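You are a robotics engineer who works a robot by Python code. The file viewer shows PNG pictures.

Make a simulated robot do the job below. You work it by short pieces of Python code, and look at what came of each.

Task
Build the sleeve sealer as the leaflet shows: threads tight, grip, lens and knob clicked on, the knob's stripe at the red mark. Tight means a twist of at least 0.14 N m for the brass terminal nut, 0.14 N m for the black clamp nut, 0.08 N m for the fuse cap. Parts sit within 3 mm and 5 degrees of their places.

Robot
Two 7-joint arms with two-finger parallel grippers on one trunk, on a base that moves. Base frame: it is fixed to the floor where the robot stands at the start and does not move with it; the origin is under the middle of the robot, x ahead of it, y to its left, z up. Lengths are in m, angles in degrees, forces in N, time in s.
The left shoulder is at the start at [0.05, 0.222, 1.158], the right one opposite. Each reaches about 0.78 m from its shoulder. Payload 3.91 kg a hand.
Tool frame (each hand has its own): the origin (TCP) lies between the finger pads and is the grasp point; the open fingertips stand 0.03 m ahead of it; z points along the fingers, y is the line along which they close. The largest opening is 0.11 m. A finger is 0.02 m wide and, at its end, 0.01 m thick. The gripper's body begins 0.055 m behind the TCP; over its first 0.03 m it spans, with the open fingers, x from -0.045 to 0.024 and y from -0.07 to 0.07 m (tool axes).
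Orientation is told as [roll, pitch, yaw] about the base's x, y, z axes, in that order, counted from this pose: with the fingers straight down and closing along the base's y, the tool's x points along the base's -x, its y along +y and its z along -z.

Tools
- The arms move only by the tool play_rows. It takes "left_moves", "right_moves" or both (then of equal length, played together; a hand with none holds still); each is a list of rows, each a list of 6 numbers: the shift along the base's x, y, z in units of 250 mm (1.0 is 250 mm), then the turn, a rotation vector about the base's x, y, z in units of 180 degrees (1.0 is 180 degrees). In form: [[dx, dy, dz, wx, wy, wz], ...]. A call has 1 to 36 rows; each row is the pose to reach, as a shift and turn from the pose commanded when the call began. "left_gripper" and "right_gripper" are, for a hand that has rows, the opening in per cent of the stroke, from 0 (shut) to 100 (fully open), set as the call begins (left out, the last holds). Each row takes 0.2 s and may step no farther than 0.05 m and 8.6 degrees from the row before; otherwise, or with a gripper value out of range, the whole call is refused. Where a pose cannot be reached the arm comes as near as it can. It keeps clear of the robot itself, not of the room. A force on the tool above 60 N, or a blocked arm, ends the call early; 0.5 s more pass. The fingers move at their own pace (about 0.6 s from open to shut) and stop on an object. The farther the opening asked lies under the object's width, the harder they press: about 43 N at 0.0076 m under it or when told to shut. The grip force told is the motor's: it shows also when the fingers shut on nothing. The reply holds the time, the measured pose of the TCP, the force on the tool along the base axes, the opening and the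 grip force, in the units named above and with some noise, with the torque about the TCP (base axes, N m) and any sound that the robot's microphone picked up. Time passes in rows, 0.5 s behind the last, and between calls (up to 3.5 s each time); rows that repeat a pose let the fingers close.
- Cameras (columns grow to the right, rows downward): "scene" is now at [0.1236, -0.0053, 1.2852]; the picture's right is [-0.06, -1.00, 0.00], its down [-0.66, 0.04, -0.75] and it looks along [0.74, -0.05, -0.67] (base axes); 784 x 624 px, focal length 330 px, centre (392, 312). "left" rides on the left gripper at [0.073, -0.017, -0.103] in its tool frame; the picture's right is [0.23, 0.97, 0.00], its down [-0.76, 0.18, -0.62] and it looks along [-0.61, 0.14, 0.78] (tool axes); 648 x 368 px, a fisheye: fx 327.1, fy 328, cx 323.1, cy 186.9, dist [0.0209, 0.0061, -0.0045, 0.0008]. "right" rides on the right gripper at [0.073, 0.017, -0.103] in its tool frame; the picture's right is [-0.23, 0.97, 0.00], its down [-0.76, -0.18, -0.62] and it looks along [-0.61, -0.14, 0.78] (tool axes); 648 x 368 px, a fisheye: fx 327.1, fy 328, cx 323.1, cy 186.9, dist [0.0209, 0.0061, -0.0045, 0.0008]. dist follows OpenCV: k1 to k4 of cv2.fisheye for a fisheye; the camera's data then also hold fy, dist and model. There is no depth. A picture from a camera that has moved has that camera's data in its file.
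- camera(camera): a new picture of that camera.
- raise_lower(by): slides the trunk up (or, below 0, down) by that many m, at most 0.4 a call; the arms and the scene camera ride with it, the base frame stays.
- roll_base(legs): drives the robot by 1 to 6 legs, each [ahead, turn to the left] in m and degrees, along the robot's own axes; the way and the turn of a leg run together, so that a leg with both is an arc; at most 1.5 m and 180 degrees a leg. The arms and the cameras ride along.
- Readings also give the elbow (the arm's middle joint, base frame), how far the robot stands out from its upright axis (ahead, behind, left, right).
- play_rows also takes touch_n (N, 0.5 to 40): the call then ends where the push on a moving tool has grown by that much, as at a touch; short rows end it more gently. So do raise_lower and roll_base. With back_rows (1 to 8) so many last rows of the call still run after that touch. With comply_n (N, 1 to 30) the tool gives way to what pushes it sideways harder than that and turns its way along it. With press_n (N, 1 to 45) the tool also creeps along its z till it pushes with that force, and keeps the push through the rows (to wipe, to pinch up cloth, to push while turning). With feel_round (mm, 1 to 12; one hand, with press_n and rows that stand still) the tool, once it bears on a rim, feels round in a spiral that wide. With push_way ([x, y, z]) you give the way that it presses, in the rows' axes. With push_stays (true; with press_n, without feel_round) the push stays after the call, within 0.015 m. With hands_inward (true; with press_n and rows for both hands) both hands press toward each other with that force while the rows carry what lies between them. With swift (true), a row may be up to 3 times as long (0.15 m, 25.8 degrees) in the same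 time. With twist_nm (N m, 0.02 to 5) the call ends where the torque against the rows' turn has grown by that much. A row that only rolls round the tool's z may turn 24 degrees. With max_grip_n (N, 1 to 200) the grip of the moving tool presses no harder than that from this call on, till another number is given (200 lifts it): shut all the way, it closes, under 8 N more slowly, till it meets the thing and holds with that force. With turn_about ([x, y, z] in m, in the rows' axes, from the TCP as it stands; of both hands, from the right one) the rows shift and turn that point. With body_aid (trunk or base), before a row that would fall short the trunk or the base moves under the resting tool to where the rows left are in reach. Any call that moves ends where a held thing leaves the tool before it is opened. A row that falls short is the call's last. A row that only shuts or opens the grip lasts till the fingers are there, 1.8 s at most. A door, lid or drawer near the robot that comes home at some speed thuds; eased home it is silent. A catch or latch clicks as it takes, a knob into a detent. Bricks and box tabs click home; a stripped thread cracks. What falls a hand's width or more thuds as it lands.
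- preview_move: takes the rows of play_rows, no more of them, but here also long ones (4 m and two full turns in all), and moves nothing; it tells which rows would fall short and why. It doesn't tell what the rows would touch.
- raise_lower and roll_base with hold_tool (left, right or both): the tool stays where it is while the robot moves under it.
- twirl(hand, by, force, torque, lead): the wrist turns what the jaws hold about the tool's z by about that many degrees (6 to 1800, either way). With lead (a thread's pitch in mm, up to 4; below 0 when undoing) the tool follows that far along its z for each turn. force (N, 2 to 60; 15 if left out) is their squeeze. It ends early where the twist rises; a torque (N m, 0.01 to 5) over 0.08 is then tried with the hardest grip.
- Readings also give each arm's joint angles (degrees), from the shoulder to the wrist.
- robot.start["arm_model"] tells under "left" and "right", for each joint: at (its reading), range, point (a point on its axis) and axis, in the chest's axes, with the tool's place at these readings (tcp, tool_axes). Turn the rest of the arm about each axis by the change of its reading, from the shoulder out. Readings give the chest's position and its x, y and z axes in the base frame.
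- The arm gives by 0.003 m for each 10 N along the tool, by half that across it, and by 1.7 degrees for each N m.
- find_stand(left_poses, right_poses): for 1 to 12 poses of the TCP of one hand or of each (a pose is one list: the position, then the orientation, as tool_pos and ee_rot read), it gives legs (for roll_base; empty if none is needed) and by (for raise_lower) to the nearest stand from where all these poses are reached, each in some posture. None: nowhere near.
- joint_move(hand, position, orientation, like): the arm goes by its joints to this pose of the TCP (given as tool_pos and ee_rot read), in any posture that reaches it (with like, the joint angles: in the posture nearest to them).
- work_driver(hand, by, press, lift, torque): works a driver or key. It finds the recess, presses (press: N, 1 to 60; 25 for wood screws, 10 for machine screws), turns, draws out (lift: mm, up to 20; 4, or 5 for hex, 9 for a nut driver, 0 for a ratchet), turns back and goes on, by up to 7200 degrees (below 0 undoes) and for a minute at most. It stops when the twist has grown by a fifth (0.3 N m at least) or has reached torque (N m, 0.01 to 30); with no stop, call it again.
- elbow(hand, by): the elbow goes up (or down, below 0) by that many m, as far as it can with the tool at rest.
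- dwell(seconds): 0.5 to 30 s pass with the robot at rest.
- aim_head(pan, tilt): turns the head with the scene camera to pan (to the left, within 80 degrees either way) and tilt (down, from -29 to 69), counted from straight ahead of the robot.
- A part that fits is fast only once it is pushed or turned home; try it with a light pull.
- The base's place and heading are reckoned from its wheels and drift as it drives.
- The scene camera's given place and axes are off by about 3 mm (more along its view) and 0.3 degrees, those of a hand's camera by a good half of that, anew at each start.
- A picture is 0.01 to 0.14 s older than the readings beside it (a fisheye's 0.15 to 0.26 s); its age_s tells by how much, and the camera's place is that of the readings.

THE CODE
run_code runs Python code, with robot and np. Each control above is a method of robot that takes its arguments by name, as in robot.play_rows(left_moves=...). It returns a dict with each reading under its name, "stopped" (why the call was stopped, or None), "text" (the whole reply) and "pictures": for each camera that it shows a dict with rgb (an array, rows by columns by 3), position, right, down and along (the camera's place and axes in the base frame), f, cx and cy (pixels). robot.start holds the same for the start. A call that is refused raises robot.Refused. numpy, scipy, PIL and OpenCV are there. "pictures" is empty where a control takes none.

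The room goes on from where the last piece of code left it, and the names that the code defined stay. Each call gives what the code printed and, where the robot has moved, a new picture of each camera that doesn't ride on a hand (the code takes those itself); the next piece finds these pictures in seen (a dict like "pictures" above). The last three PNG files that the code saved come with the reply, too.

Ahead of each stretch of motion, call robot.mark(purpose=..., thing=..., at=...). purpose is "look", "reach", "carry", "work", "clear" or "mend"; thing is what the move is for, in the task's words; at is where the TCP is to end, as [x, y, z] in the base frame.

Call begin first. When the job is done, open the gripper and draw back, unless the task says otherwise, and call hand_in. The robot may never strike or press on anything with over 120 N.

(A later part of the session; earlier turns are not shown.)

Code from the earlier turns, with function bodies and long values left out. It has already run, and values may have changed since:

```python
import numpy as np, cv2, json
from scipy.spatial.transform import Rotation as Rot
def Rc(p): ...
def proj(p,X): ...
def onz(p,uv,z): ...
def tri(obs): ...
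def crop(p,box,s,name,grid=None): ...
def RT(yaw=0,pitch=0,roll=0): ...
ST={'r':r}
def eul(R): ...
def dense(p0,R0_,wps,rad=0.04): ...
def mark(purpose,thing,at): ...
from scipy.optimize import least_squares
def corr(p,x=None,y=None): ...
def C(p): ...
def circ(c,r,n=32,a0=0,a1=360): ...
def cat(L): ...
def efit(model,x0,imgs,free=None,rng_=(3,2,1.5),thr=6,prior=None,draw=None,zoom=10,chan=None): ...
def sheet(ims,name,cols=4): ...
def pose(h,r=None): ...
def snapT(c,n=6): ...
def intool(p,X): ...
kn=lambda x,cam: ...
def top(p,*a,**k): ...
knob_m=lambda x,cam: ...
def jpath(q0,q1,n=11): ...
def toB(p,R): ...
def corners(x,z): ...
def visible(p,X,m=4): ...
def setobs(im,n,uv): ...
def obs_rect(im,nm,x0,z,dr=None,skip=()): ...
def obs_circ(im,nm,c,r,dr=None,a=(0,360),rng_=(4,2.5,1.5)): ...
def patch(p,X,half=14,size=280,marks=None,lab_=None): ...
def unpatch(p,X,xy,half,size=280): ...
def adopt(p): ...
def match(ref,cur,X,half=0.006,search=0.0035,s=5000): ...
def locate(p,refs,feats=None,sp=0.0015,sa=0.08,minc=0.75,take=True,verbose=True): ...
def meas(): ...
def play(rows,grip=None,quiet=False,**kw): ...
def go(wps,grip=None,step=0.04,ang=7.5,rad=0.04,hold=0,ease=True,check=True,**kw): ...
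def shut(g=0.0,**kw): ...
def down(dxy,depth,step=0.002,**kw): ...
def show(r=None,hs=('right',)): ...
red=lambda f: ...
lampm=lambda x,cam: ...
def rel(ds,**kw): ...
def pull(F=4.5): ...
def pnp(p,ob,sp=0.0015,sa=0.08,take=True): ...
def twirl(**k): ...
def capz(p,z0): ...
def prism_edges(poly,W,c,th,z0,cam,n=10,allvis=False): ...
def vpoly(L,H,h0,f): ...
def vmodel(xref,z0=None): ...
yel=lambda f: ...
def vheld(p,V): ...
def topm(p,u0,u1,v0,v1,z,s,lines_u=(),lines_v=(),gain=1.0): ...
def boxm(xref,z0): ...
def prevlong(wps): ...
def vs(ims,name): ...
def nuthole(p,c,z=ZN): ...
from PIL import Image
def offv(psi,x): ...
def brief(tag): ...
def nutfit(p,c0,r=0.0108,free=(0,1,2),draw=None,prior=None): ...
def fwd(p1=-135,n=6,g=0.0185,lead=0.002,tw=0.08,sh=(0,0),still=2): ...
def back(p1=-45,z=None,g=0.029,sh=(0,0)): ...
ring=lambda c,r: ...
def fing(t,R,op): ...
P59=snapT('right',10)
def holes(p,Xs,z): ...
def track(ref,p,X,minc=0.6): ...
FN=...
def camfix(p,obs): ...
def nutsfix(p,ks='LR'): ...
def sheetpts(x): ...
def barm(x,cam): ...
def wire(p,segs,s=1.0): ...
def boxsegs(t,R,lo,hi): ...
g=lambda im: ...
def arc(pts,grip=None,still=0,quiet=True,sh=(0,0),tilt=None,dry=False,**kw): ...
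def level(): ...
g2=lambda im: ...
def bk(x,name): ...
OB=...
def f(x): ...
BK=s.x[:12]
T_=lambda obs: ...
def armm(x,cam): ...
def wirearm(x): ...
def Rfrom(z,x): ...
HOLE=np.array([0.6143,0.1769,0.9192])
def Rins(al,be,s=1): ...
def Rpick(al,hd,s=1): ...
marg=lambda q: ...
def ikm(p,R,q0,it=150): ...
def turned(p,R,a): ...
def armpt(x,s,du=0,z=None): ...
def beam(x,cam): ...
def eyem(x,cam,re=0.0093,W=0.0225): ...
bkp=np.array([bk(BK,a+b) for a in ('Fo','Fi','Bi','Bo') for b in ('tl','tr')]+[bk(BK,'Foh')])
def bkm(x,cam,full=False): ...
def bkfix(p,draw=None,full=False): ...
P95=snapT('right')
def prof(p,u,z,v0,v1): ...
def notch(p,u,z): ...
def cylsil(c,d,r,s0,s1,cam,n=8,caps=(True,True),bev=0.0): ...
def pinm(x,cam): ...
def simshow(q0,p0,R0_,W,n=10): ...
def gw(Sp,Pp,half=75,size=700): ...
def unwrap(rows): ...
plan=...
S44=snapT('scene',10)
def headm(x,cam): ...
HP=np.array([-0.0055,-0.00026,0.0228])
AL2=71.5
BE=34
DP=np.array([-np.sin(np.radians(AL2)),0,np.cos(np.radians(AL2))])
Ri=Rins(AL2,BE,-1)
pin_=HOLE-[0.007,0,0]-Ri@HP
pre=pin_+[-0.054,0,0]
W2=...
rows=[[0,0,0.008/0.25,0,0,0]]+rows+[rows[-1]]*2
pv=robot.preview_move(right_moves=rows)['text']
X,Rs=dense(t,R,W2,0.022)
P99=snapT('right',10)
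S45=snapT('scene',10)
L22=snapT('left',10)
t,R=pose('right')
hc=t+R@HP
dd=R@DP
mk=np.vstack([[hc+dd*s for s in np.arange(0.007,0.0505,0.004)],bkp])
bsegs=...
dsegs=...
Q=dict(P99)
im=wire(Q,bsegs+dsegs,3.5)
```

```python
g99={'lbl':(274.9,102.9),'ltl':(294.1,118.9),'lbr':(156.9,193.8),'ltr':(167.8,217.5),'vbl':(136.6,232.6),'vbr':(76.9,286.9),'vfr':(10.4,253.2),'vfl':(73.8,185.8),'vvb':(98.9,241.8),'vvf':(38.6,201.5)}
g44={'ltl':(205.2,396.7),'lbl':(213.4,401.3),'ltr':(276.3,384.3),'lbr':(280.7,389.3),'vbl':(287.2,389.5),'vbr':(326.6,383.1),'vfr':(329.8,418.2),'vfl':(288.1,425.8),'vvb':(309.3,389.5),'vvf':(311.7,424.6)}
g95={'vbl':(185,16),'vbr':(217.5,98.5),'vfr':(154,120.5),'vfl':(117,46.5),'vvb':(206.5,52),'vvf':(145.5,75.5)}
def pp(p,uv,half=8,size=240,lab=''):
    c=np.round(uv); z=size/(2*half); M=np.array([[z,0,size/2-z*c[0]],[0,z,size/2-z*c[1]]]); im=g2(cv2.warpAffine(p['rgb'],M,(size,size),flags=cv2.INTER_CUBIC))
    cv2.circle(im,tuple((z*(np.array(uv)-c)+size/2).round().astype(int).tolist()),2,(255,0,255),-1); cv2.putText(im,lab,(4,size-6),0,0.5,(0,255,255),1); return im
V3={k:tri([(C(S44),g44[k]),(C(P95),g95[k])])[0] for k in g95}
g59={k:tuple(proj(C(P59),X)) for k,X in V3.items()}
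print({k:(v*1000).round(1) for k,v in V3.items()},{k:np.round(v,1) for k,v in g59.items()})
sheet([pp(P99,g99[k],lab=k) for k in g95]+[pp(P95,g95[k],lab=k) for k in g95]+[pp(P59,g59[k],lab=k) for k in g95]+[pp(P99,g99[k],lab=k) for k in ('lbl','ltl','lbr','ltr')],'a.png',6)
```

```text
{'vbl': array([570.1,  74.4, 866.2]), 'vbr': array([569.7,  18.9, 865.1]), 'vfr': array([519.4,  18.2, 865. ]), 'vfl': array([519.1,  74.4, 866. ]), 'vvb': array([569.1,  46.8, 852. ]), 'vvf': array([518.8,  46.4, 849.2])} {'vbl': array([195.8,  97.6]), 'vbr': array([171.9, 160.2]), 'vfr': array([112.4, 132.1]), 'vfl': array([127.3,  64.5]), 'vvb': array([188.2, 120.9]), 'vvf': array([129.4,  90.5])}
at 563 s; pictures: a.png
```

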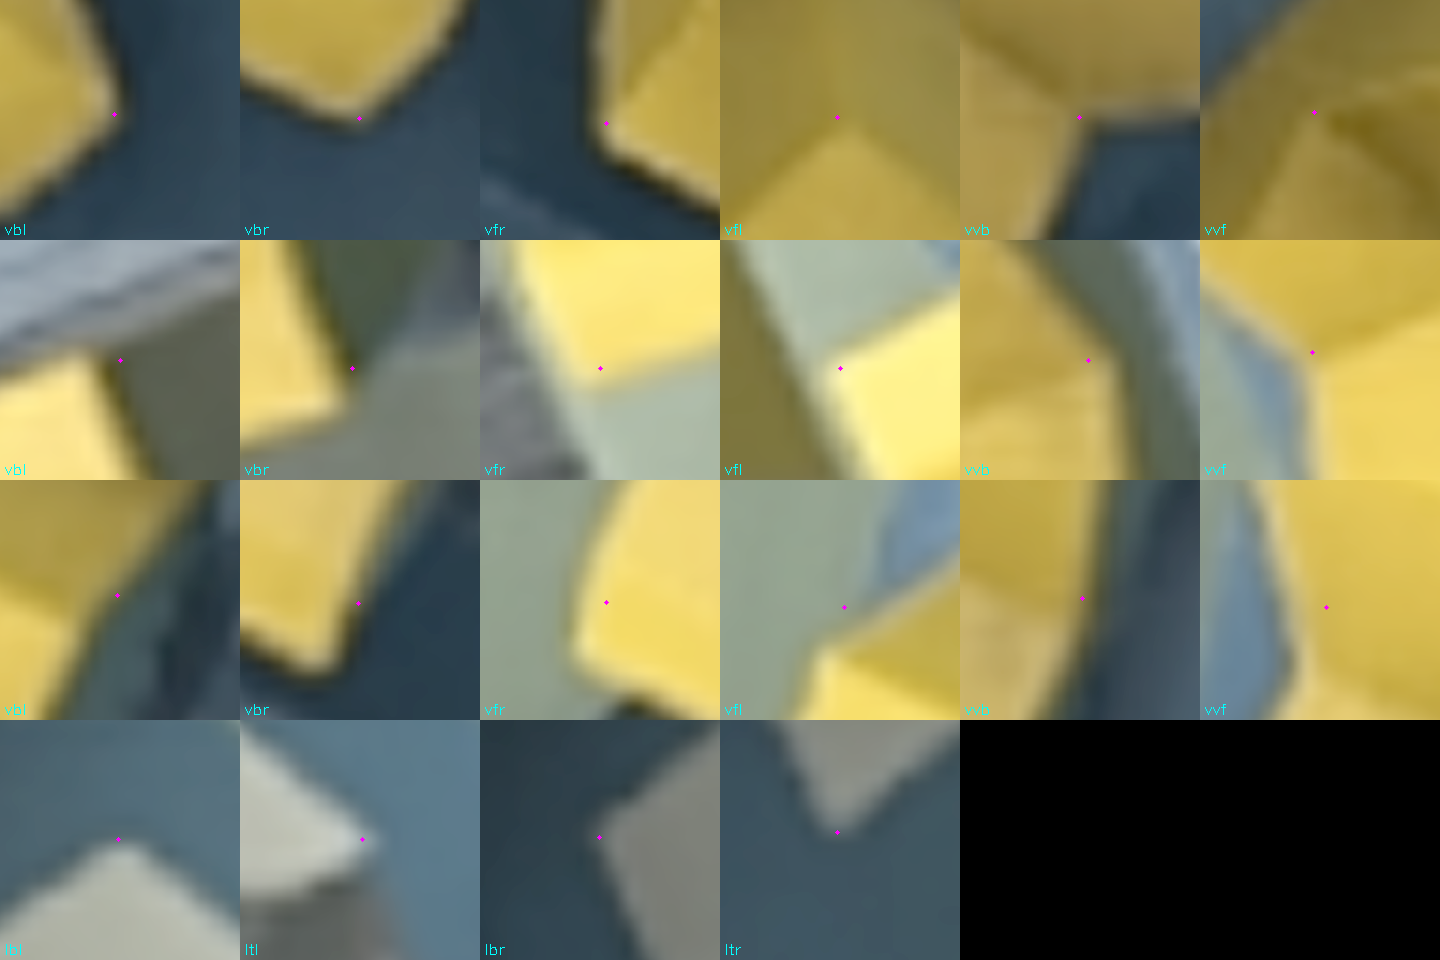

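```python
g99=dict(vbl=(137.4,232.6),vbr=(76.7,287.6),vfr=(9.5,254.9),vfl=(74.3,185.9),vvb=(99.4,241.8),vvf=(38.6,201.6),lbl=(275.2,102.7),ltl=(295.5,119.1),lbr=(156.6,193.6),ltr=(167.8,218))
g95=dict(vbl=(183.5,15.3),vbr=(217.6,101.7),vfr=(153.5,122.7),vfl=(116.3,46.0),vvb=(208.4,52.5),vvf=(145.6,77))
g59=dict(vbl=(193.3,99.5),vbr=(169.9,165.5),vfr=(110,136.2),vfl=(125.3,67.2),vvb=(188.5,122),vvf=(127.3,94.3))
vk=list(g95); cams=[(P99,g99,0.002,0.15),(P95,g95,0.0004,0.06),(P59,g59,0.001,0.12),(S44,g44,0.0006,0.04)]
def LM(x):
    d={k:x[3*i:3*i+3] for i,k in enumerate(vk)}; u,va,vb,za,zb=x[18:23]
    d.update(lbl=np.array([u,va,za]),ltl=np.array([u,va,zb]),lbr=np.array([u,vb,za]),ltr=np.array([u,vb,zb])); return d
def f(x):
    d=LM(x); r=[]
    for i,(p,gg,sp,sa) in enumerate(cams):
        y=x[23+6*i:29+6*i]; q=corr(p,None,y+p.get('dy',0))
        r+=[(proj(q,d[k])-uv)/0.45 for k,uv in gg.items()]; r.append(y/np.array([sp]*3+[np.radians(sa)]*3))
        if p is P59: r+=[(proj(q,bk(BK,k))-uv)/0.6 for k,uv in OB['P59'].items()]
    return np.concatenate(r)
x0=np.r_[np.concatenate([V3[k] for k in vk]),0.5825,0.19,0.085,0.84,0.865,np.zeros(24)]
s=least_squares(f,x0,x_scale=0.001,loss='soft_l1'); LMK=LM(s.x); cov=np.linalg.inv(s.jac.T@s.jac)
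print({k:(v*1000).round(1).tolist() for k,v in LMK.items()})
for i,(p,gg,sp,sa) in enumerate(cams):
    y=s.x[23+6*i:29+6*i]; q=corr(p,None,y+p.get('dy',0)); print((Rc(p)@y[:3]*1000).round(2),np.degrees(y[3:]).round(2),{k:round(float(np.hypot(*(proj(q,LMK[k])-uv))),1) for k,uv in gg.items()})
print('sd',np.sqrt(np.diag(cov)[23:26])*1000)
told=pose('right'); P99['dy']=s.x[23:29]; t,R=adopt(P99); print(told[0]*1000,t*1000,eul(R))
hc=t+R@HP; print('head',hc*1000,'tip',(hc+R@DP*0.049)*1000,R@DP)
Q=dict(P99); Q['rgb']=g2(P99['rgb']); im=wire(Q,bsegs,9); 
for a in proj(C(P99),cylsil(hc,R@DP,0.0025,0.007,0.05,C(P99)['position'],12,(False,True))[0]): cv2.circle(im,tuple(((a+0.5)*9).astype(int).tolist()),1,(0,255,0),-1)
Image.fromarray(im[125*9:245*9,285*9:365*9]).save('a.png')
```

```text
{'vbl': [569.3, 74.6, 867.4], 'vbr': [569.4, 17.9, 867.7], 'vfr': [519.0, 17.6, 867.4], 'vfl': [518.8, 74.5, 867.1], 'vvb': [569.1, 46.3, 851.0], 'vvf': [518.9, 46.0, 851.2], 'lbl': [581.6, 192.0, 837.5], 'ltl': [581.6, 192.0, 862.1], 'lbr': [581.6, 91.7, 837.5], 'ltr': [581.6, 91.7, 862.1]}
[ 0.    1.79 -0.66] [ 0.1   0.03 -0.1 ] {'vbl': 0.2, 'vbr': 0.2, 'vfr': 0.0, 'vfl': 0.1, 'vvb': 0.4, 'vvf': 0.4, 'lbl': 0.1, 'ltl': 0.3, 'lbr': 0.0, 'ltr': 0.1}
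[-0.33 -0.18  0.18] [-0.01 -0.01 -0.03] {'vbl': 0.3, 'vbr': 0.1, 'vfr': 0.0, 'vfl': 0.5, 'vvb': 0.2, 'vvf': 0.1}
[-0.77  0.91 -0.62] [-0.01  0.09  0.07] {'vbl': 0.6, 'vbr': 0.5, 'vfr': 0.0, 'vfl': 0.3, 'vvb': 0.9, 'vvf': 0.3}
[-0.03  0.1   0.08] [-0.   -0.    0.01] {'ltl': 0.3, 'lbl': 0.4, 'ltr': 0.3, 'lbr': 0.5, 'vbl': 0.2, 'vbr': 0.3, 'vfr': 0.1, 'vfl': 0.2, 'vvb': 0.4, 'vvf': 0.3}
sd [0.75641895 0.75289286 0.67046188]
[542.28494112 165.07304198 934.49252355] [542.17207887 167.03668368 933.73620759] [-10.4196469   15.19890568  35.35616914]
head [554.57339994 177.95521846 917.08837188] tip [603.5731775  178.09248268 917.03399308] [ 0.99999546  0.00280131 -0.00110977]
at 563 s; pictures: a.png
```

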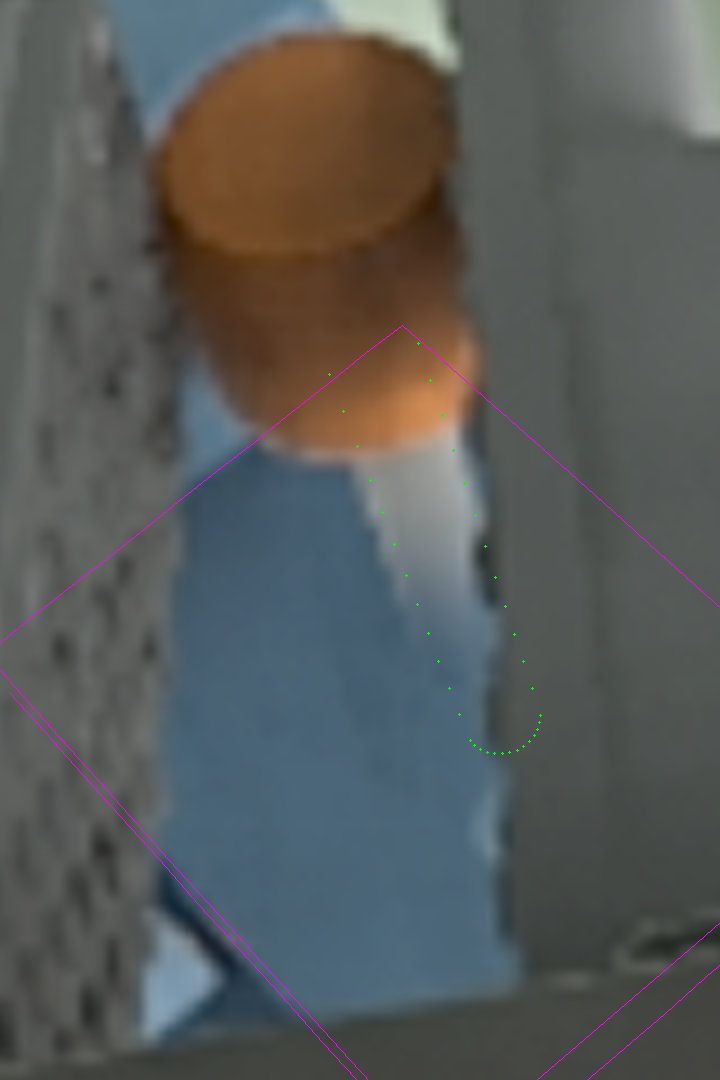

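```python
bkfix(L22)
def tipL(p):
    G=p['rgb'].astype(np.float32); W=G[...,0]-0.75*G[...,2]
    out=[]
    for y in range(0,9):
        w=W[y,160:186]; w=np.clip(w-np.median(w)-0.25*(w.max()-np.median(w)),0,None); out.append((y,round(float((w*np.arange(160,186)).sum()/max(w.sum(),1e-6)),2),round(float(W[y,160:186].max()-np.median(W[y,160:186])),1)))
    return out
print(tipL(L22))
for s_ in (0.040,0.044,0.049,0.051): print(s_,proj(C(L22),hc+R@DP*s_).round(2))
q=C(L22); a=proj(q,hc+R@DP*0.047); print([(proj(q,hc+R@DP*0.047+e*0.001)-a).round(2) for e in np.eye(3)])
Image.fromarray(g2(patch(L22,HOLE,20,700,marks=np.vstack([cylsil(hc,R@DP,0.0028,0.03,0.049,q['position'],8,(False,True))[0],bkp])))).save('a.png')
```

```text
left bracket seen at [ 0.18 -0.3   0.  ] (81, 0.17)
[(0, 174.15, 60.0), (1, 174.07, 58.6), (2, 173.94, 58.4), (3, 173.81, 57.9), (4, 173.7, 55.4), (5, 173.67, 49.5), (6, 173.61, 40.0), (7, 173.53, 24.6), (8, 173.51, 9.5)]
0.04 [173.58  -1.1 ]
0.044 [173.33   2.15]
0.049 [173.04   6.19]
0.051 [172.92   7.8 ]
[array([-0.06,  0.81]), array([0.76, 0.07]), array([-0.34,  0.13])]
at 563 s; pictures: a.png
```

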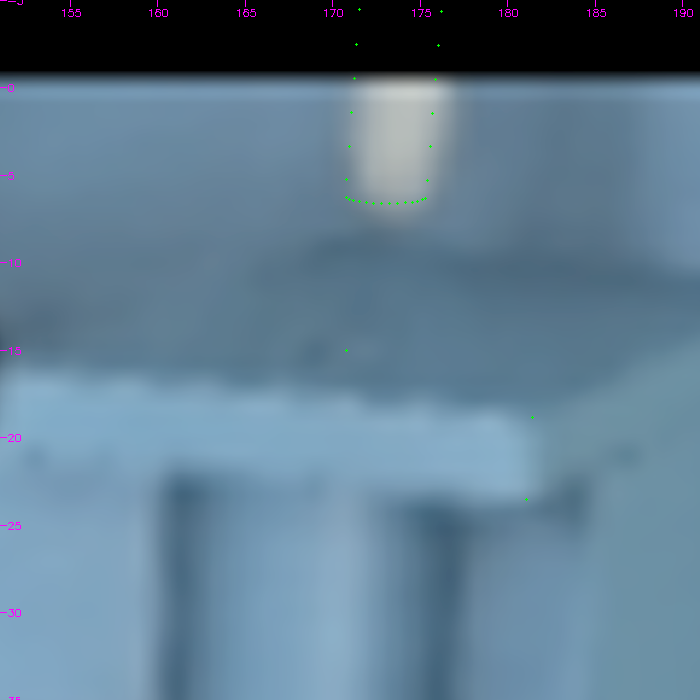

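```python
dW=np.array([1,0.009,-0.011]); dW/=np.linalg.norm(dW); DP=R.T@dW; TIP=HP+DP*0.050
tip=t+R@TIP; print(tip*1000)
Rn=Rot.from_rotvec(np.cross(dW,[1,0,0])).as_matrix()@R
tg=HOLE-[0.0025,0,0]-Rn@TIP
mark('carry','hinge pin',tg)
r=go([(tg-[0.003,0,0],Rn),(tg,Rn)],step=0.004,rad=0.002,hold=2)
def locL(p):
    ob=[]
    for k,uv in g99.items():
        X=LMK[k]; a=proj(C(P99),X); b=proj(C(p),X)
        if min(a.min(),b.min())<12: continue
        A=cv2.getRectSubPix(P99['rgb'],(15,15),tuple(a.astype(float))).astype(np.float32); B=cv2.getRectSubPix(p['rgb'],(25,25),tuple(b.astype(float))).astype(np.float32)
        A=cv2.resize(A,None,fx=4,fy=4,interpolation=cv2.INTER_CUBIC); B=cv2.resize(B,None,fx=4,fy=4,interpolation=cv2.INTER_CUBIC)
        m=cv2.matchTemplate(B,A,cv2.TM_CCOEFF_NORMED); j,i=np.unravel_index(m.argmax(),m.shape)
        if m.max()>0.9: ob.append((X,b+np.array([i-20,j-20])/4))
    return pnp(p,ob,sp=0.001,sa=0.08)
P100=snapT('right',10); L23=snapT('left',10); t,R=locL(P100); bkfix(L23)
hc=t+R@HP; tip=t+R@TIP; print('tip',tip*1000,R@DP)
print(tipL(L23)); print([proj(C(L23),hc+R@DP*s_).round(2) for s_ in (0.034,0.038,0.042,0.05)],[proj(C(L23),HOLE-[s_,0,0]).round(2) for s_ in (0.018,0.014,0.01)])
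hr=np.array([HOLE+0.0032*np.array([0,np.cos(a),np.sin(a)]) for a in np.linspace(0,6.28,16)])
sheet([g2(patch(L23,HOLE,20,600,marks=np.vstack([cylsil(hc,R@DP,0.0028,0.03,0.05,C(L23)['position'],8,(False,True))[0],bkp]))),g2(patch(P100,tip,35,600,marks=hr))],'a.png',2)
```

```text
[604.5683507  178.40517302 916.53842742]
t 564.1 T [548.8 165.9 935.9] ypr [-11.   15.7  35.4] rd [-2.3 -1.3  1. ] Fm [-0.  -0.3 -0.2] M [-0.023  0.036  0.01 ] open 0.0164 grip 42.7 q [85, -15, -116, 108, -144, 60, -29]
pnp shift [-2.14 -0.08  0.69] res [0.1 0.1 0.2 0.2 0.1 0.2 0.3 0.2 0.2]
left bracket seen at [ 0.05 -0.32  0.  ] (82, 0.17)
tip [609.32027261 176.66086831 919.90384993] [ 0.99999835 -0.00065084 -0.00169751]
[(0, 172.03, 65.2), (1, 171.92, 64.2), (2, 171.76, 63.2), (3, 171.66, 62.9), (4, 171.58, 60.5), (5, 171.47, 56.1), (6, 171.31, 52.0), (7, 171.19, 47.0), (8, 171.05, 43.0)]
[array([171.53,  -1.95]), array([171.28,   1.33]), array([171.04,   4.59]), array([170.58,  11.07])] [array([171.77,   0.42]), array([171.52,   3.68]), array([171.28,   6.93])]
at 564 s; pictures: scene, a.png
```

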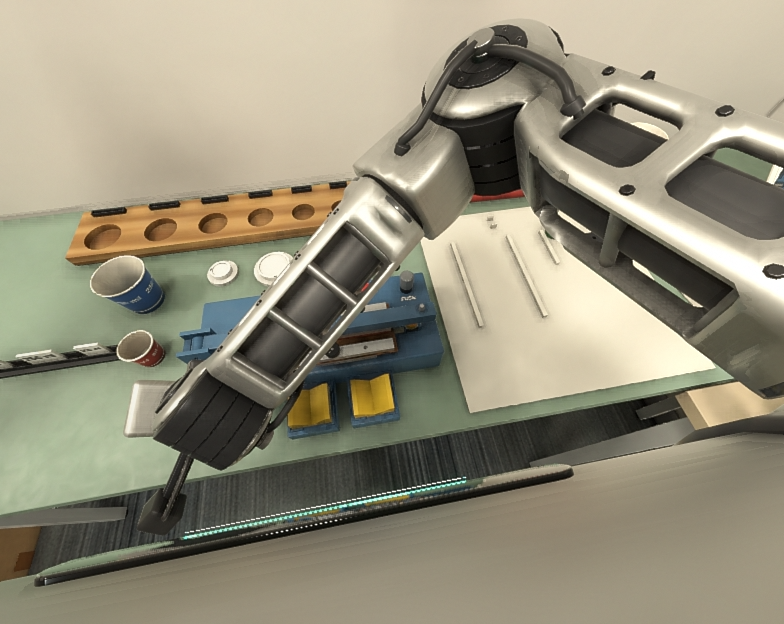

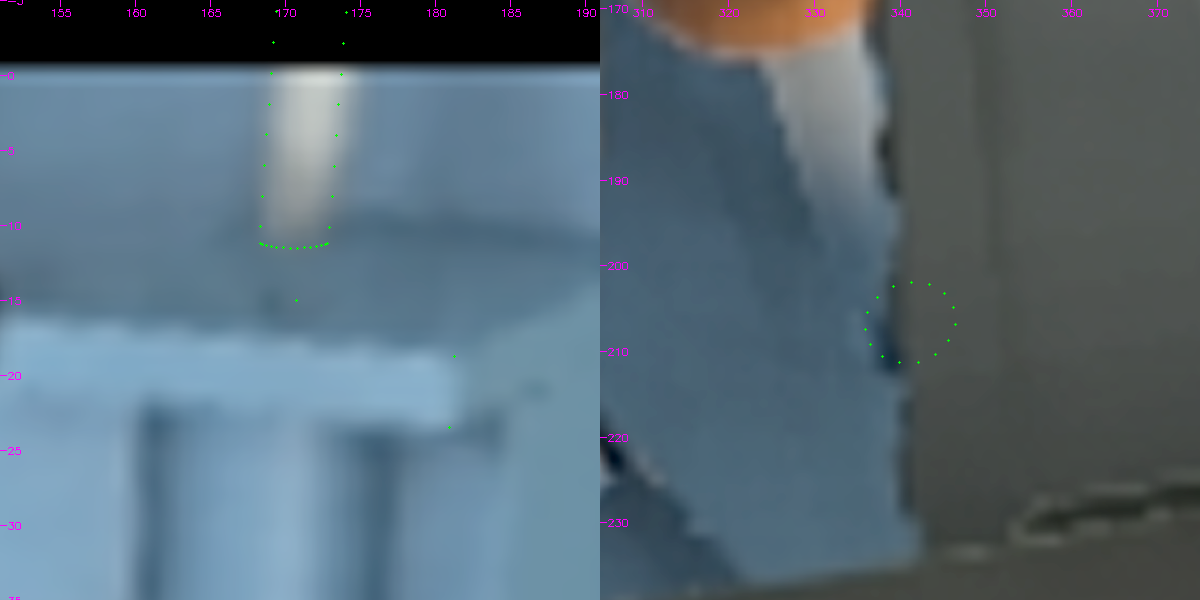

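```python
t,R=pose('right'); mark('work','hinge pin',t+[0.048,0,0])
xs=[1.5,3,4.5,6,7.5,9,10.5,12,14,17,21,25,29,32,34,36,38,40,42,44,45.5,47,48,49,50]
r=rel([(x_/1000,0.0,-0.0002) for x_ in xs],touch_n=5)
P101=snapT('right',10); L24=snapT('left',10); S46=snapT('scene',10); t,R=pose('right')
print('tip',(t+R@TIP)*1000)
Image.fromarray(P101['rgb']).resize((1296,736),Image.LANCZOS).save('a.png')
sheet([g2(patch(L24,HOLE+[0.01,0,0],36,600,marks=bkp)),g2(patch(S46,HOLE+[0.01,0,0],36,600))],'c.png',2)
```

```text
t 569.7 T [592.9 165.3 937.1] ypr [-11.   15.7  35.3] rd [-0.5  0.2  0.1] F [-1.6 -1.  -0.5] M [-0.025  0.026 -0.01 ] open 0.0164 grip 42.9 q [87, -12, -116, 103, -141, 53, -35]
STOPPED: stopped in row 25 (right hand): the force on the tool changed by as much as was asked; the commanded pose now lies on the row's line, as far along as the tool got
  > stopped in row 25 (right hand): the force on the tool changed by as much as was asked; the commanded pose now lies on the row's line, as far along as the tool got
tip [655.53589827 175.98869071 920.3437344 ]
at 570 s; pictures: scene, a.png, c.png
```

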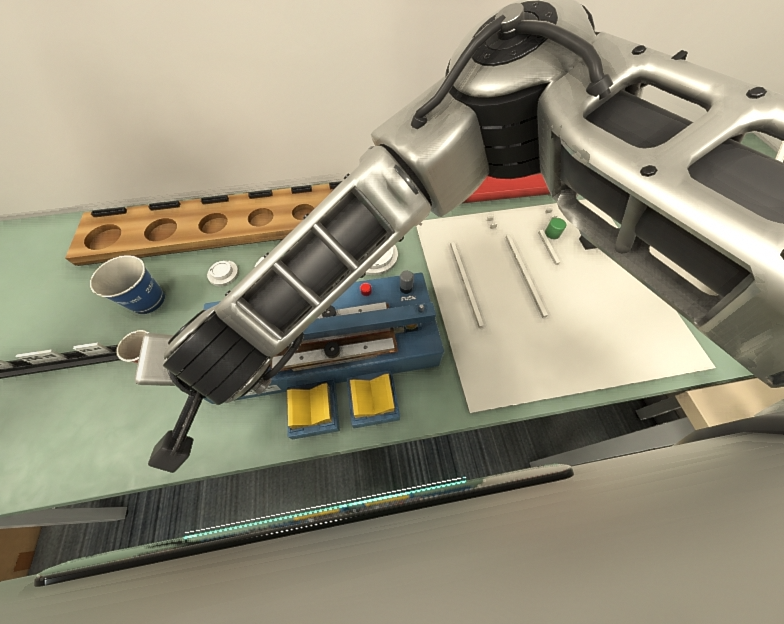

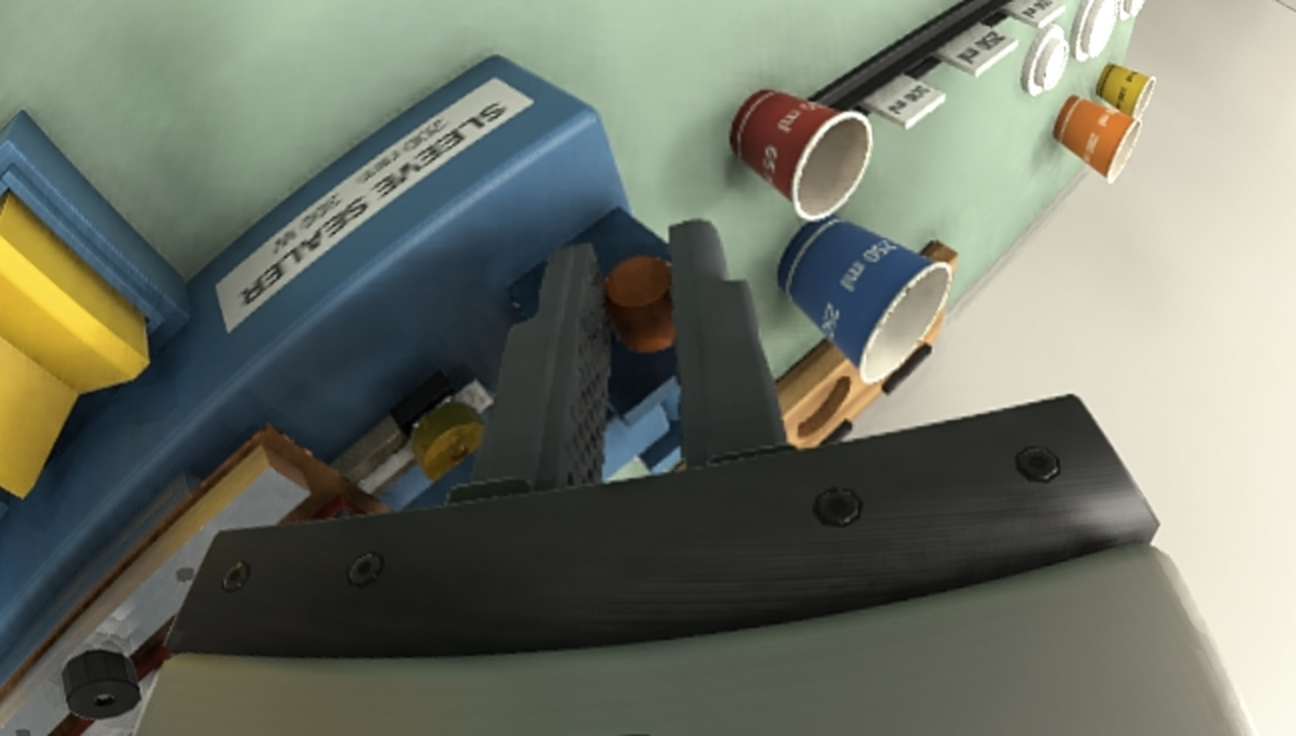

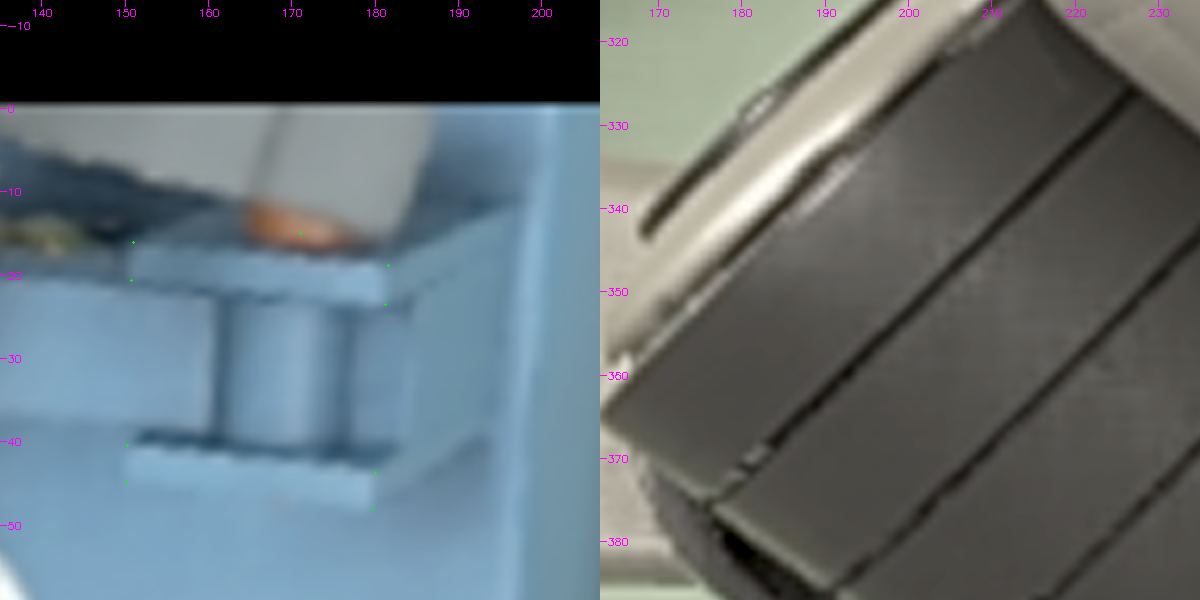

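```python
g101={'lbl':(247.5,39),'ltl':(266.5,50),'lbr':(107.5,141.5),'ltr':(113.5,166.5)}
sheet([pp(P101,proj(C(P101),LMK[k]),lab=k) for k in ('lbl','ltl','lbr','ltr','vbl','vvb')],'a.png',6)
t,R=locL(P101); print('head underside',(t+R@(HP+DP*0.007))*1000,'finger corner u',max((t+R@np.array([-0.01,y_,0.03]))[0] for y_ in (-0.0187,0.0187))*1000)
PEG=np.array([0.6321,-0.1301,0.9284])
sheet([g2(patch(p,PEG,16,400,marks=[PEG,PEG+[0,0,0.0095]])) for p in (S44,S45,S46)],'c.png',3)
```

```text
pnp shift [ 0.16  0.76 -0.13] res [0.5 0.1 0.3 0.9 0.7 0.9 1. ]
head underside [612.69523097 176.86480581 920.39035733] finger corner u 612.323869057462
at 570 s; pictures: a.png, c.png
```

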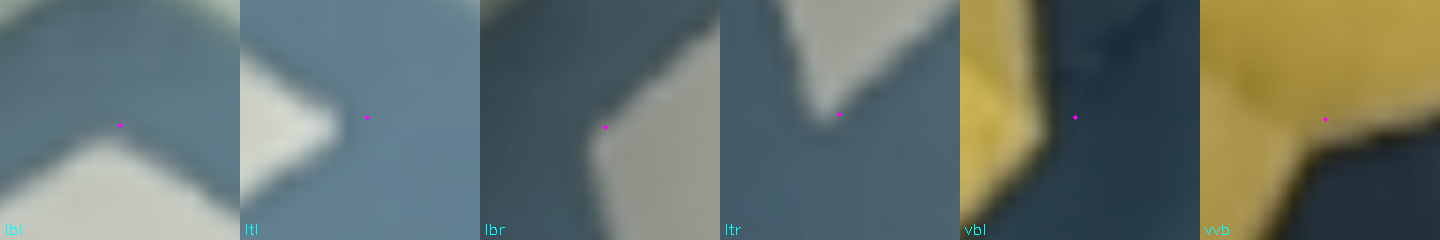

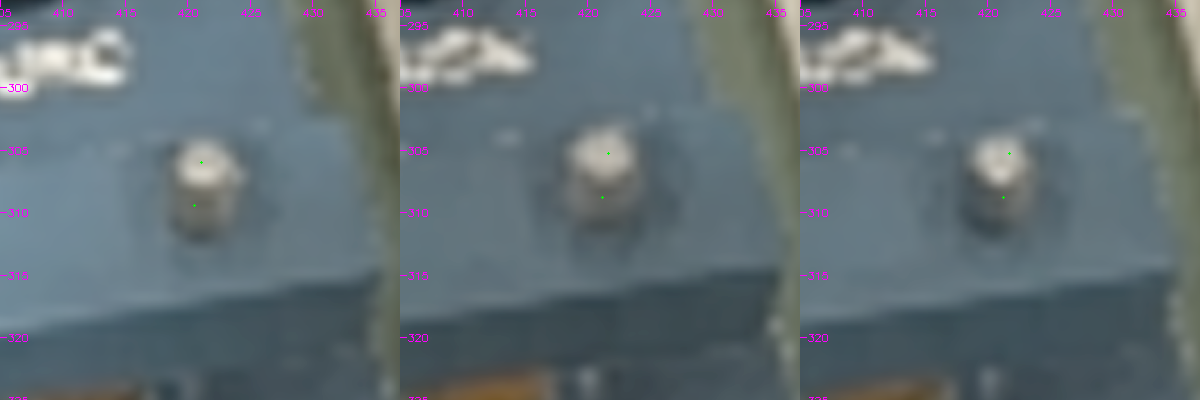

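```python
bkfix(L24)
ringx=lambda u,r_: np.array([[u,0.1769+r_*np.cos(a),0.9192+r_*np.sin(a)] for a in np.linspace(-0.4,2.8,12)])
D=dict(L24); D['rgb']=np.clip(128+4*(L24['rgb'].astype(float)/L24['rgb'][30:70,120:145].mean()-L23['rgb'].astype(float)/L23['rgb'][30:70,120:145].mean())*L24['rgb'][30:70,120:145].mean(),0,255).astype(np.uint8)
sheet([g2(patch(L24,HOLE,14,500,marks=ringx(0.6143,0.0087))),g2(patch(L24,HOLE+[0.04,0,0],14,500,marks=np.vstack([ringx(0.657,0.002),ringx(0.6503,0.0028)]))),patch(D,HOLE+[0.04,0,0],14,500)],'a.png',3)
```

```text
left bracket seen at [ 0.02 -0.5   0.  ] (80, 0.1)
at 570 s; pictures: a.png
```

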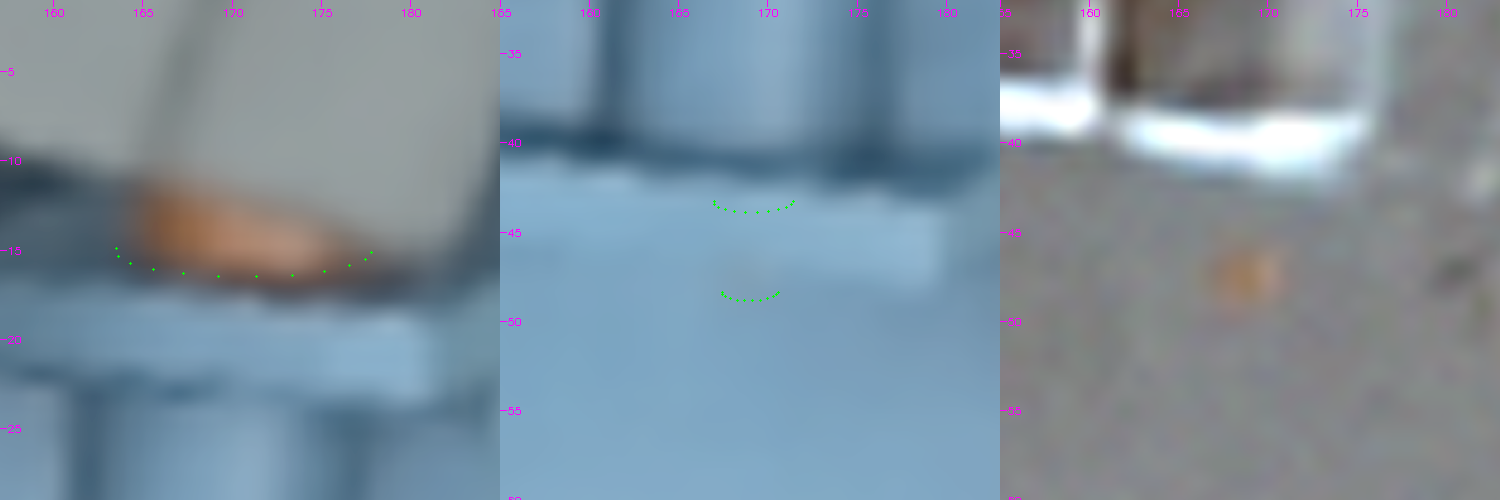

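```python
t,R=pose('right'); GG=np.array([0.8186,-0.4538,0.853]); Rg=RT(-90); tg=np.r_[GG[:2]+offv(-90,0),0.897]
W3=[(t-R[:,2]*0.03+[-0.006,0,0.004],None),((0.60,0.06,1.005),RT(-40,6,10)),((0.69,-0.17,1.005),RT(-85)),(tg+[-0.01,0.02,0.045],Rg),(tg,Rg)]
rows=plan('right',W3,0.04,7.5,None,0.03,True); rows=[[0.]*6]*2+rows+[rows[-1]]
pv=robot.preview_move(right_moves=rows)['text']; print(pv,len(rows))
if 'short' not in pv:
    mark('reach','green grip',tg)
    r=play(rows,0.047)
    P102=snapT('right'); S47=snapT('scene',10); L25=snapT('left',10)
    Image.fromarray(P102['rgb']).resize((1296,736),Image.LANCZOS).save('a.png')
    bkfix(S47); bkfix(L25)
    sheet([g2(patch(S47,HOLE,36,600,marks=ringx(0.6143,0.0087))),g2(patch(L25,HOLE+[0.01,0,0],36,600,marks=ringx(0.6143,0.0087)))],'c.png',2)
```

```text
every row is in reach 27
t 575.5 T [ 818.7 -453.8  897.3] ypr [-90.1   0.1  -0.1] rd [-0.8  0.2 -0.3] F [-0.4 -0.8  0.5] M [-0.021 -0.047  0.   ] open 0.0473 grip 0.0 q [82, 49, -107, 58, -82, 68, -82]
scene bracket seen at [0.36 1.02 0.  ] (86, 0.18)
left bracket seen at [ 0.04 -0.1   0.  ] (76, 0.08)
at 576 s; pictures: scene, a.png, c.png
```

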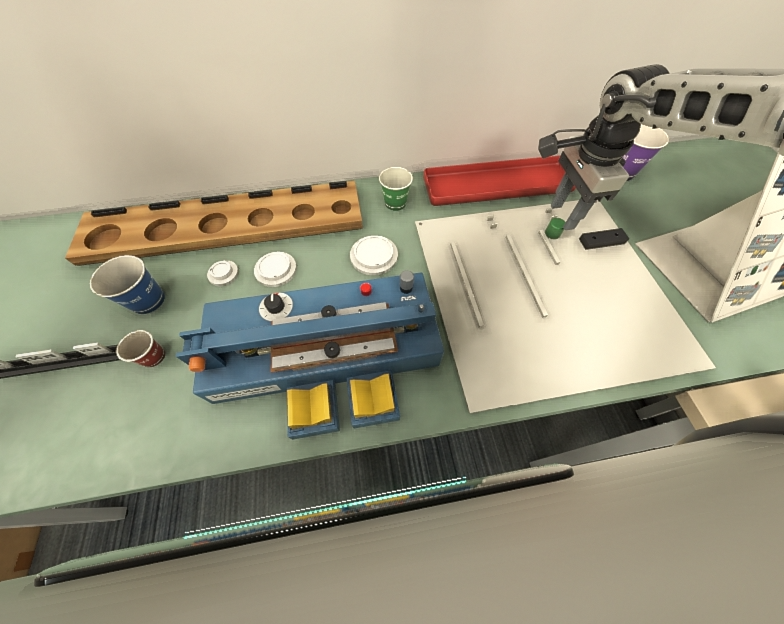

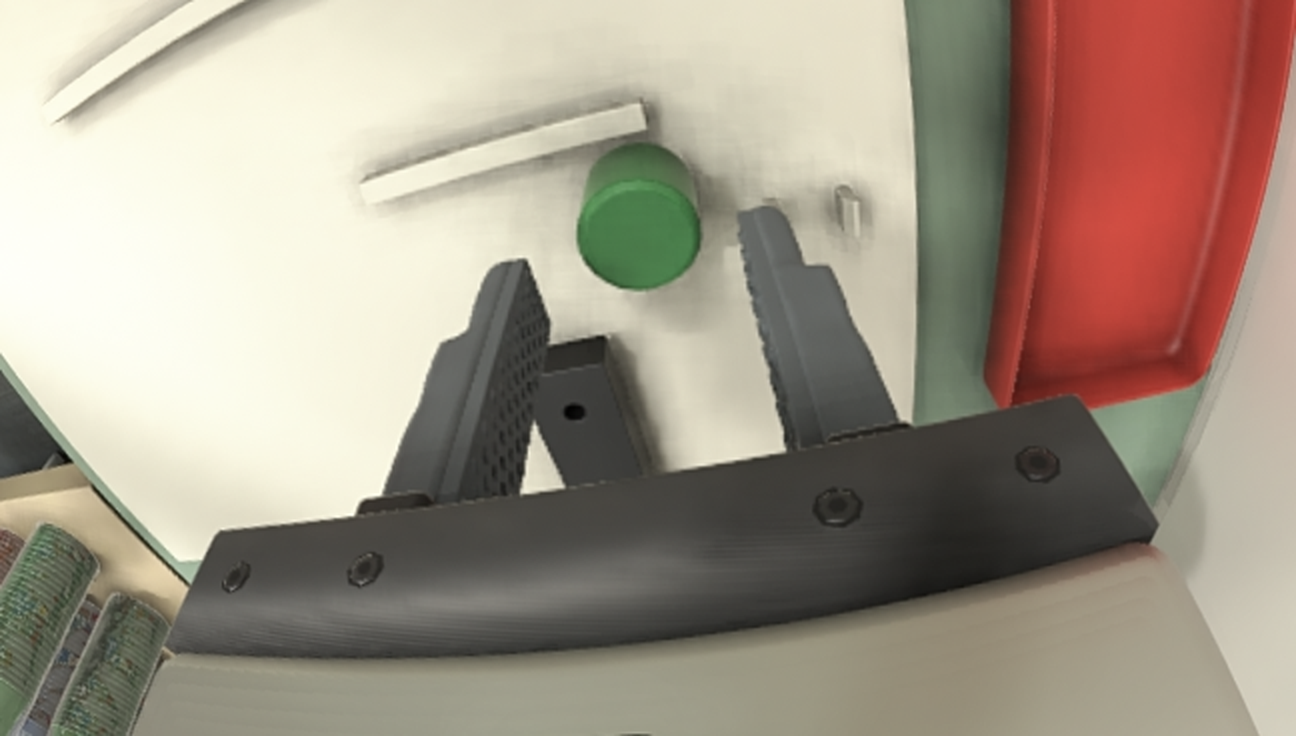

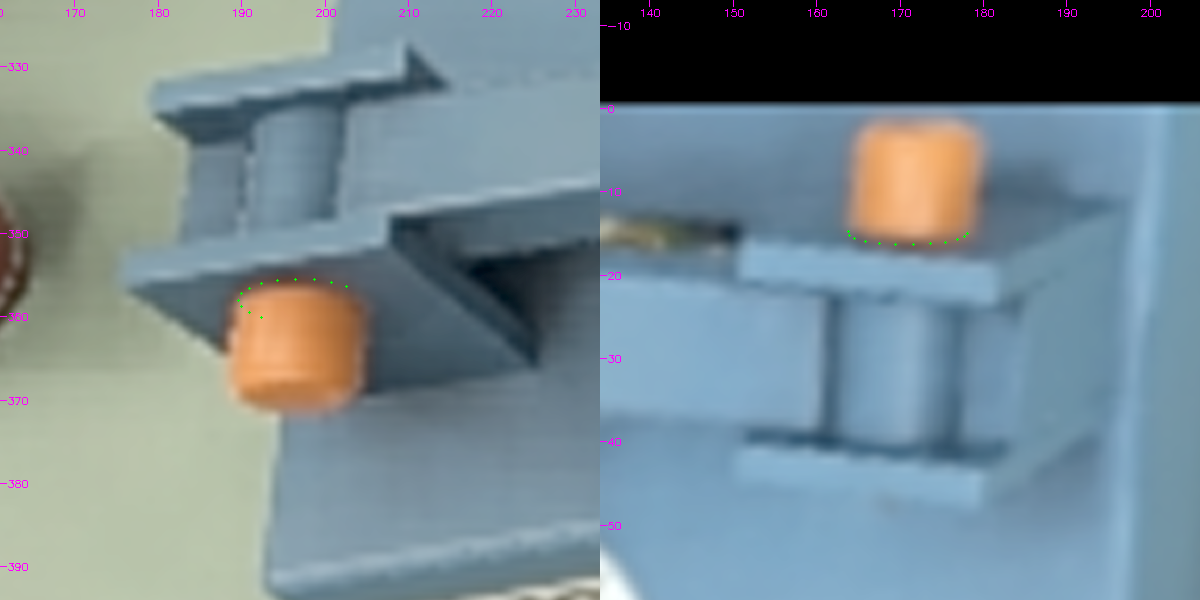

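```python
from PIL import Image
Image.fromarray(P102['rgb']).resize((1296,736),Image.LANCZOS).save('a.png')
print(P102.keys())
```

```text
dict_keys(['position', 'right', 'down', 'along', 'f', 'cx', 'cy', 'fy', 'dist', 'model', 'age_s', 'rgb', 'cam', 't', 'open', 'raw', 'read', 'tool'])
at 576 s; pictures: a.png
```

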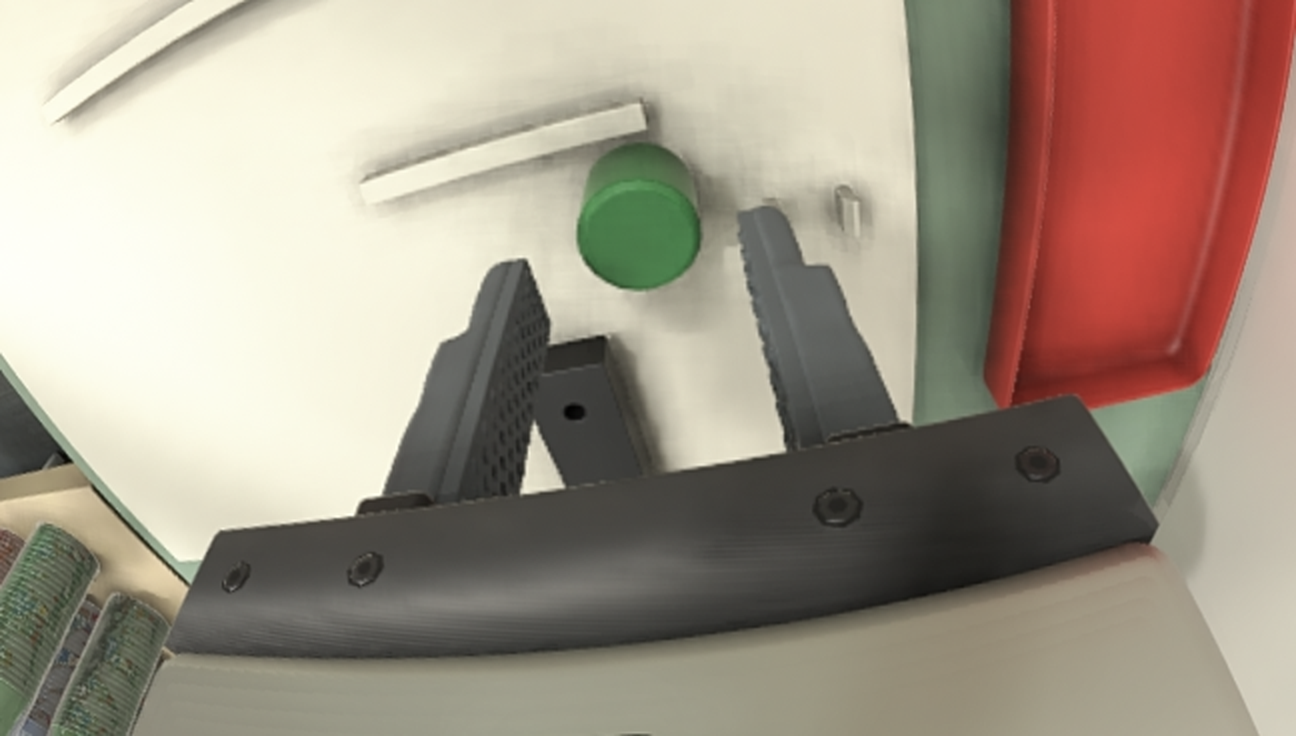

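```python
def gm(x,cam): return cylsil(np.array([x[0],x[1],0.]),np.array([0,0,1.]),x[2],x[4],x[3],cam,n=8,bev=0.002)
dr=[]
print(proj(C(P102),np.array([0.8186,-0.4538,0.853])))
x,info=efit(gm,[0.8186,-0.4538,0.015,0.853,0.8245],[P102],free=[0,1,2,3],rng_=(5,3,2,1.5),draw=dr,zoom=8)
print((x*1000).round(2),info)
Image.fromarray(dr[0]).save('a.png')
crop(P102,(270,50,380,160),8,'b.png',10)
print(pose('right'))
```

```text
[319.31539463 120.02651079]
[ 804.27 -509.5    28.5   737.47  824.5 ] (21, 0.31)
(array([ 0.81873831, -0.45384121,  0.89730895]), array([[ 0.00185398,  0.99999784, -0.00093781],
       [ 0.99999622, -0.00185587, -0.00202788],
       [-0.00202962, -0.00093405, -0.9999975 ]]))
at 576 s; pictures: a.png, b.png
```

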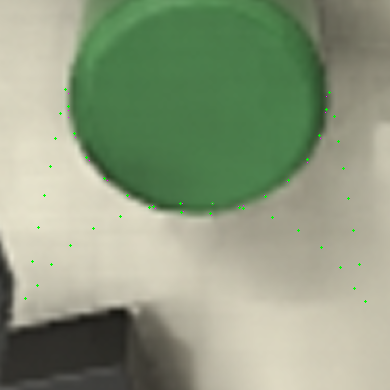

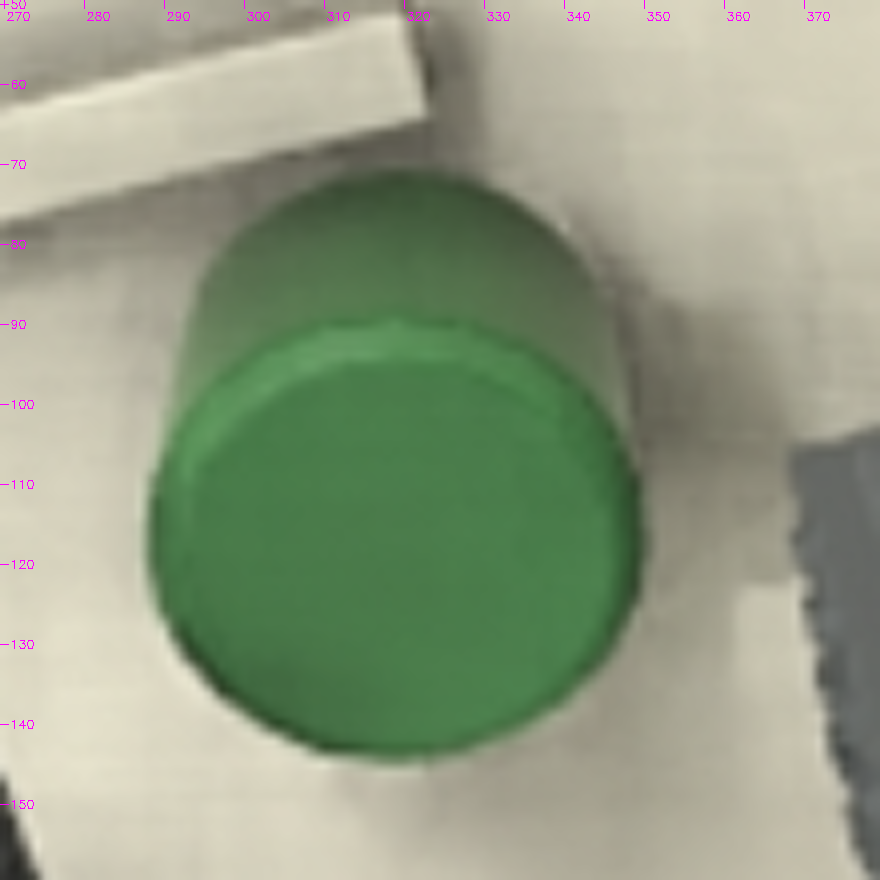

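```python
q=C(P102)
top=np.array([(287.7,117),(349.7,117),(318,144.3),(318,89),(296,136),(341,136),(297,97),(340,97)])
bot=np.array([(320,70.5),(300,77.5),(340,78.5),(310,72),(330,72.5)])
def f(x):
    a=np.array([onz(q,p,x[3]) for p in top]); b=np.array([onz(q,p,0.8245) for p in bot])
    return np.r_[np.hypot(a[:,0]-x[0],a[:,1]-x[1])-x[2],np.hypot(b[:,0]-x[0],b[:,1]-x[1])-x[2]]*1000
s=least_squares(f,[0.8186,-0.4538,0.015,0.851],x_scale=0.001); print((s.x*1000).round(2),s.fun.round(2))
def gm2(x,cam):
    c=np.array([x[0],x[1],0.]); w=cam-c; a=np.degrees(np.arctan2(w[1],w[0]))
    r=x[2]
    A=cylsil(c,np.array([0,0,1.]),r,x[4]+0.002,x[3]-0.002,cam,n=6,caps=(False,False))
    return cat([A,circ((x[0],x[1],x[4]),r,12,a-60,a+60),circ((x[0],x[1],x[3]),r,20,a+100,a+260)])
dr=[]
x,info=efit(gm2,list(s.x)+[0.8245],[P102],free=[0,1,2,3],rng_=(2,1.5),draw=dr,zoom=8)
print((x*1000).round(2),info)
Image.fromarray(dr[0]).save('a.png')
```

```text
[ 818.59 -452.62   15.62  852.98] [ 0.   -0.06 -0.1   0.05  0.17 -0.07  0.   -0.14 -0.09 -0.01  0.39 -0.14 -0.01]
[ 818.64 -453.16   15.83  851.94  824.5 ] (43, 0.17)
at 576 s; pictures: a.png
```

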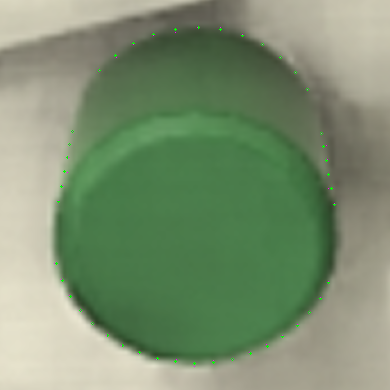

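```python
GG=x[:2].copy(); RG=x[2]
p,R=pose('right')
tgt=np.array([GG[0]+0.00026,GG[1],0.8685])
mark('reach','green grip',tgt)
d=tgt-p
r=rel([tuple(d*k) for k in (0.45,0.85,1.0)])
brief('down')
shut(0.0)
brief('shut')
P103=snapT('right')
Image.fromarray(P103['rgb']).resize((1296,736),Image.LANCZOS).save('a.png')
```

```text
t 576.4 T [ 819.1 -453.   868.4] ypr [-90.1   0.2  -0. ] rd [ 1.5 -0.1 -0.2] F [-0.8 -0.1 -0.6] M [0.014 0.017 0.   ] open 0.0473 grip 0.0 q [78, 47, -107, 54, -82, 65, -83]
down t 576.4 T [ 819.1 -453.   868.4] yaw -90.2 F [-0.8 -0.1 -0.6] Mz 0.000 open 0.0473 grip 0.0  []
t 577.4 T [ 819.3 -453.   868.4] ypr [-90.2   0.3  -0. ] rd [ 1.5  0.  -0.1] Fm [ 0.2  0.1 -0. ] M [-0.022 -0.005 -0.01 ] open 0.0307 grip 42.6 q [78, 47, -107, 54, -82, 65, -83]
shut t 577.4 T [ 819.3 -453.   868.4] yaw -90.2 F [ 0.2  0.1 -0. ] Mz -0.010 open 0.0307 grip 42.6  []
at 577 s; pictures: scene, a.png
```

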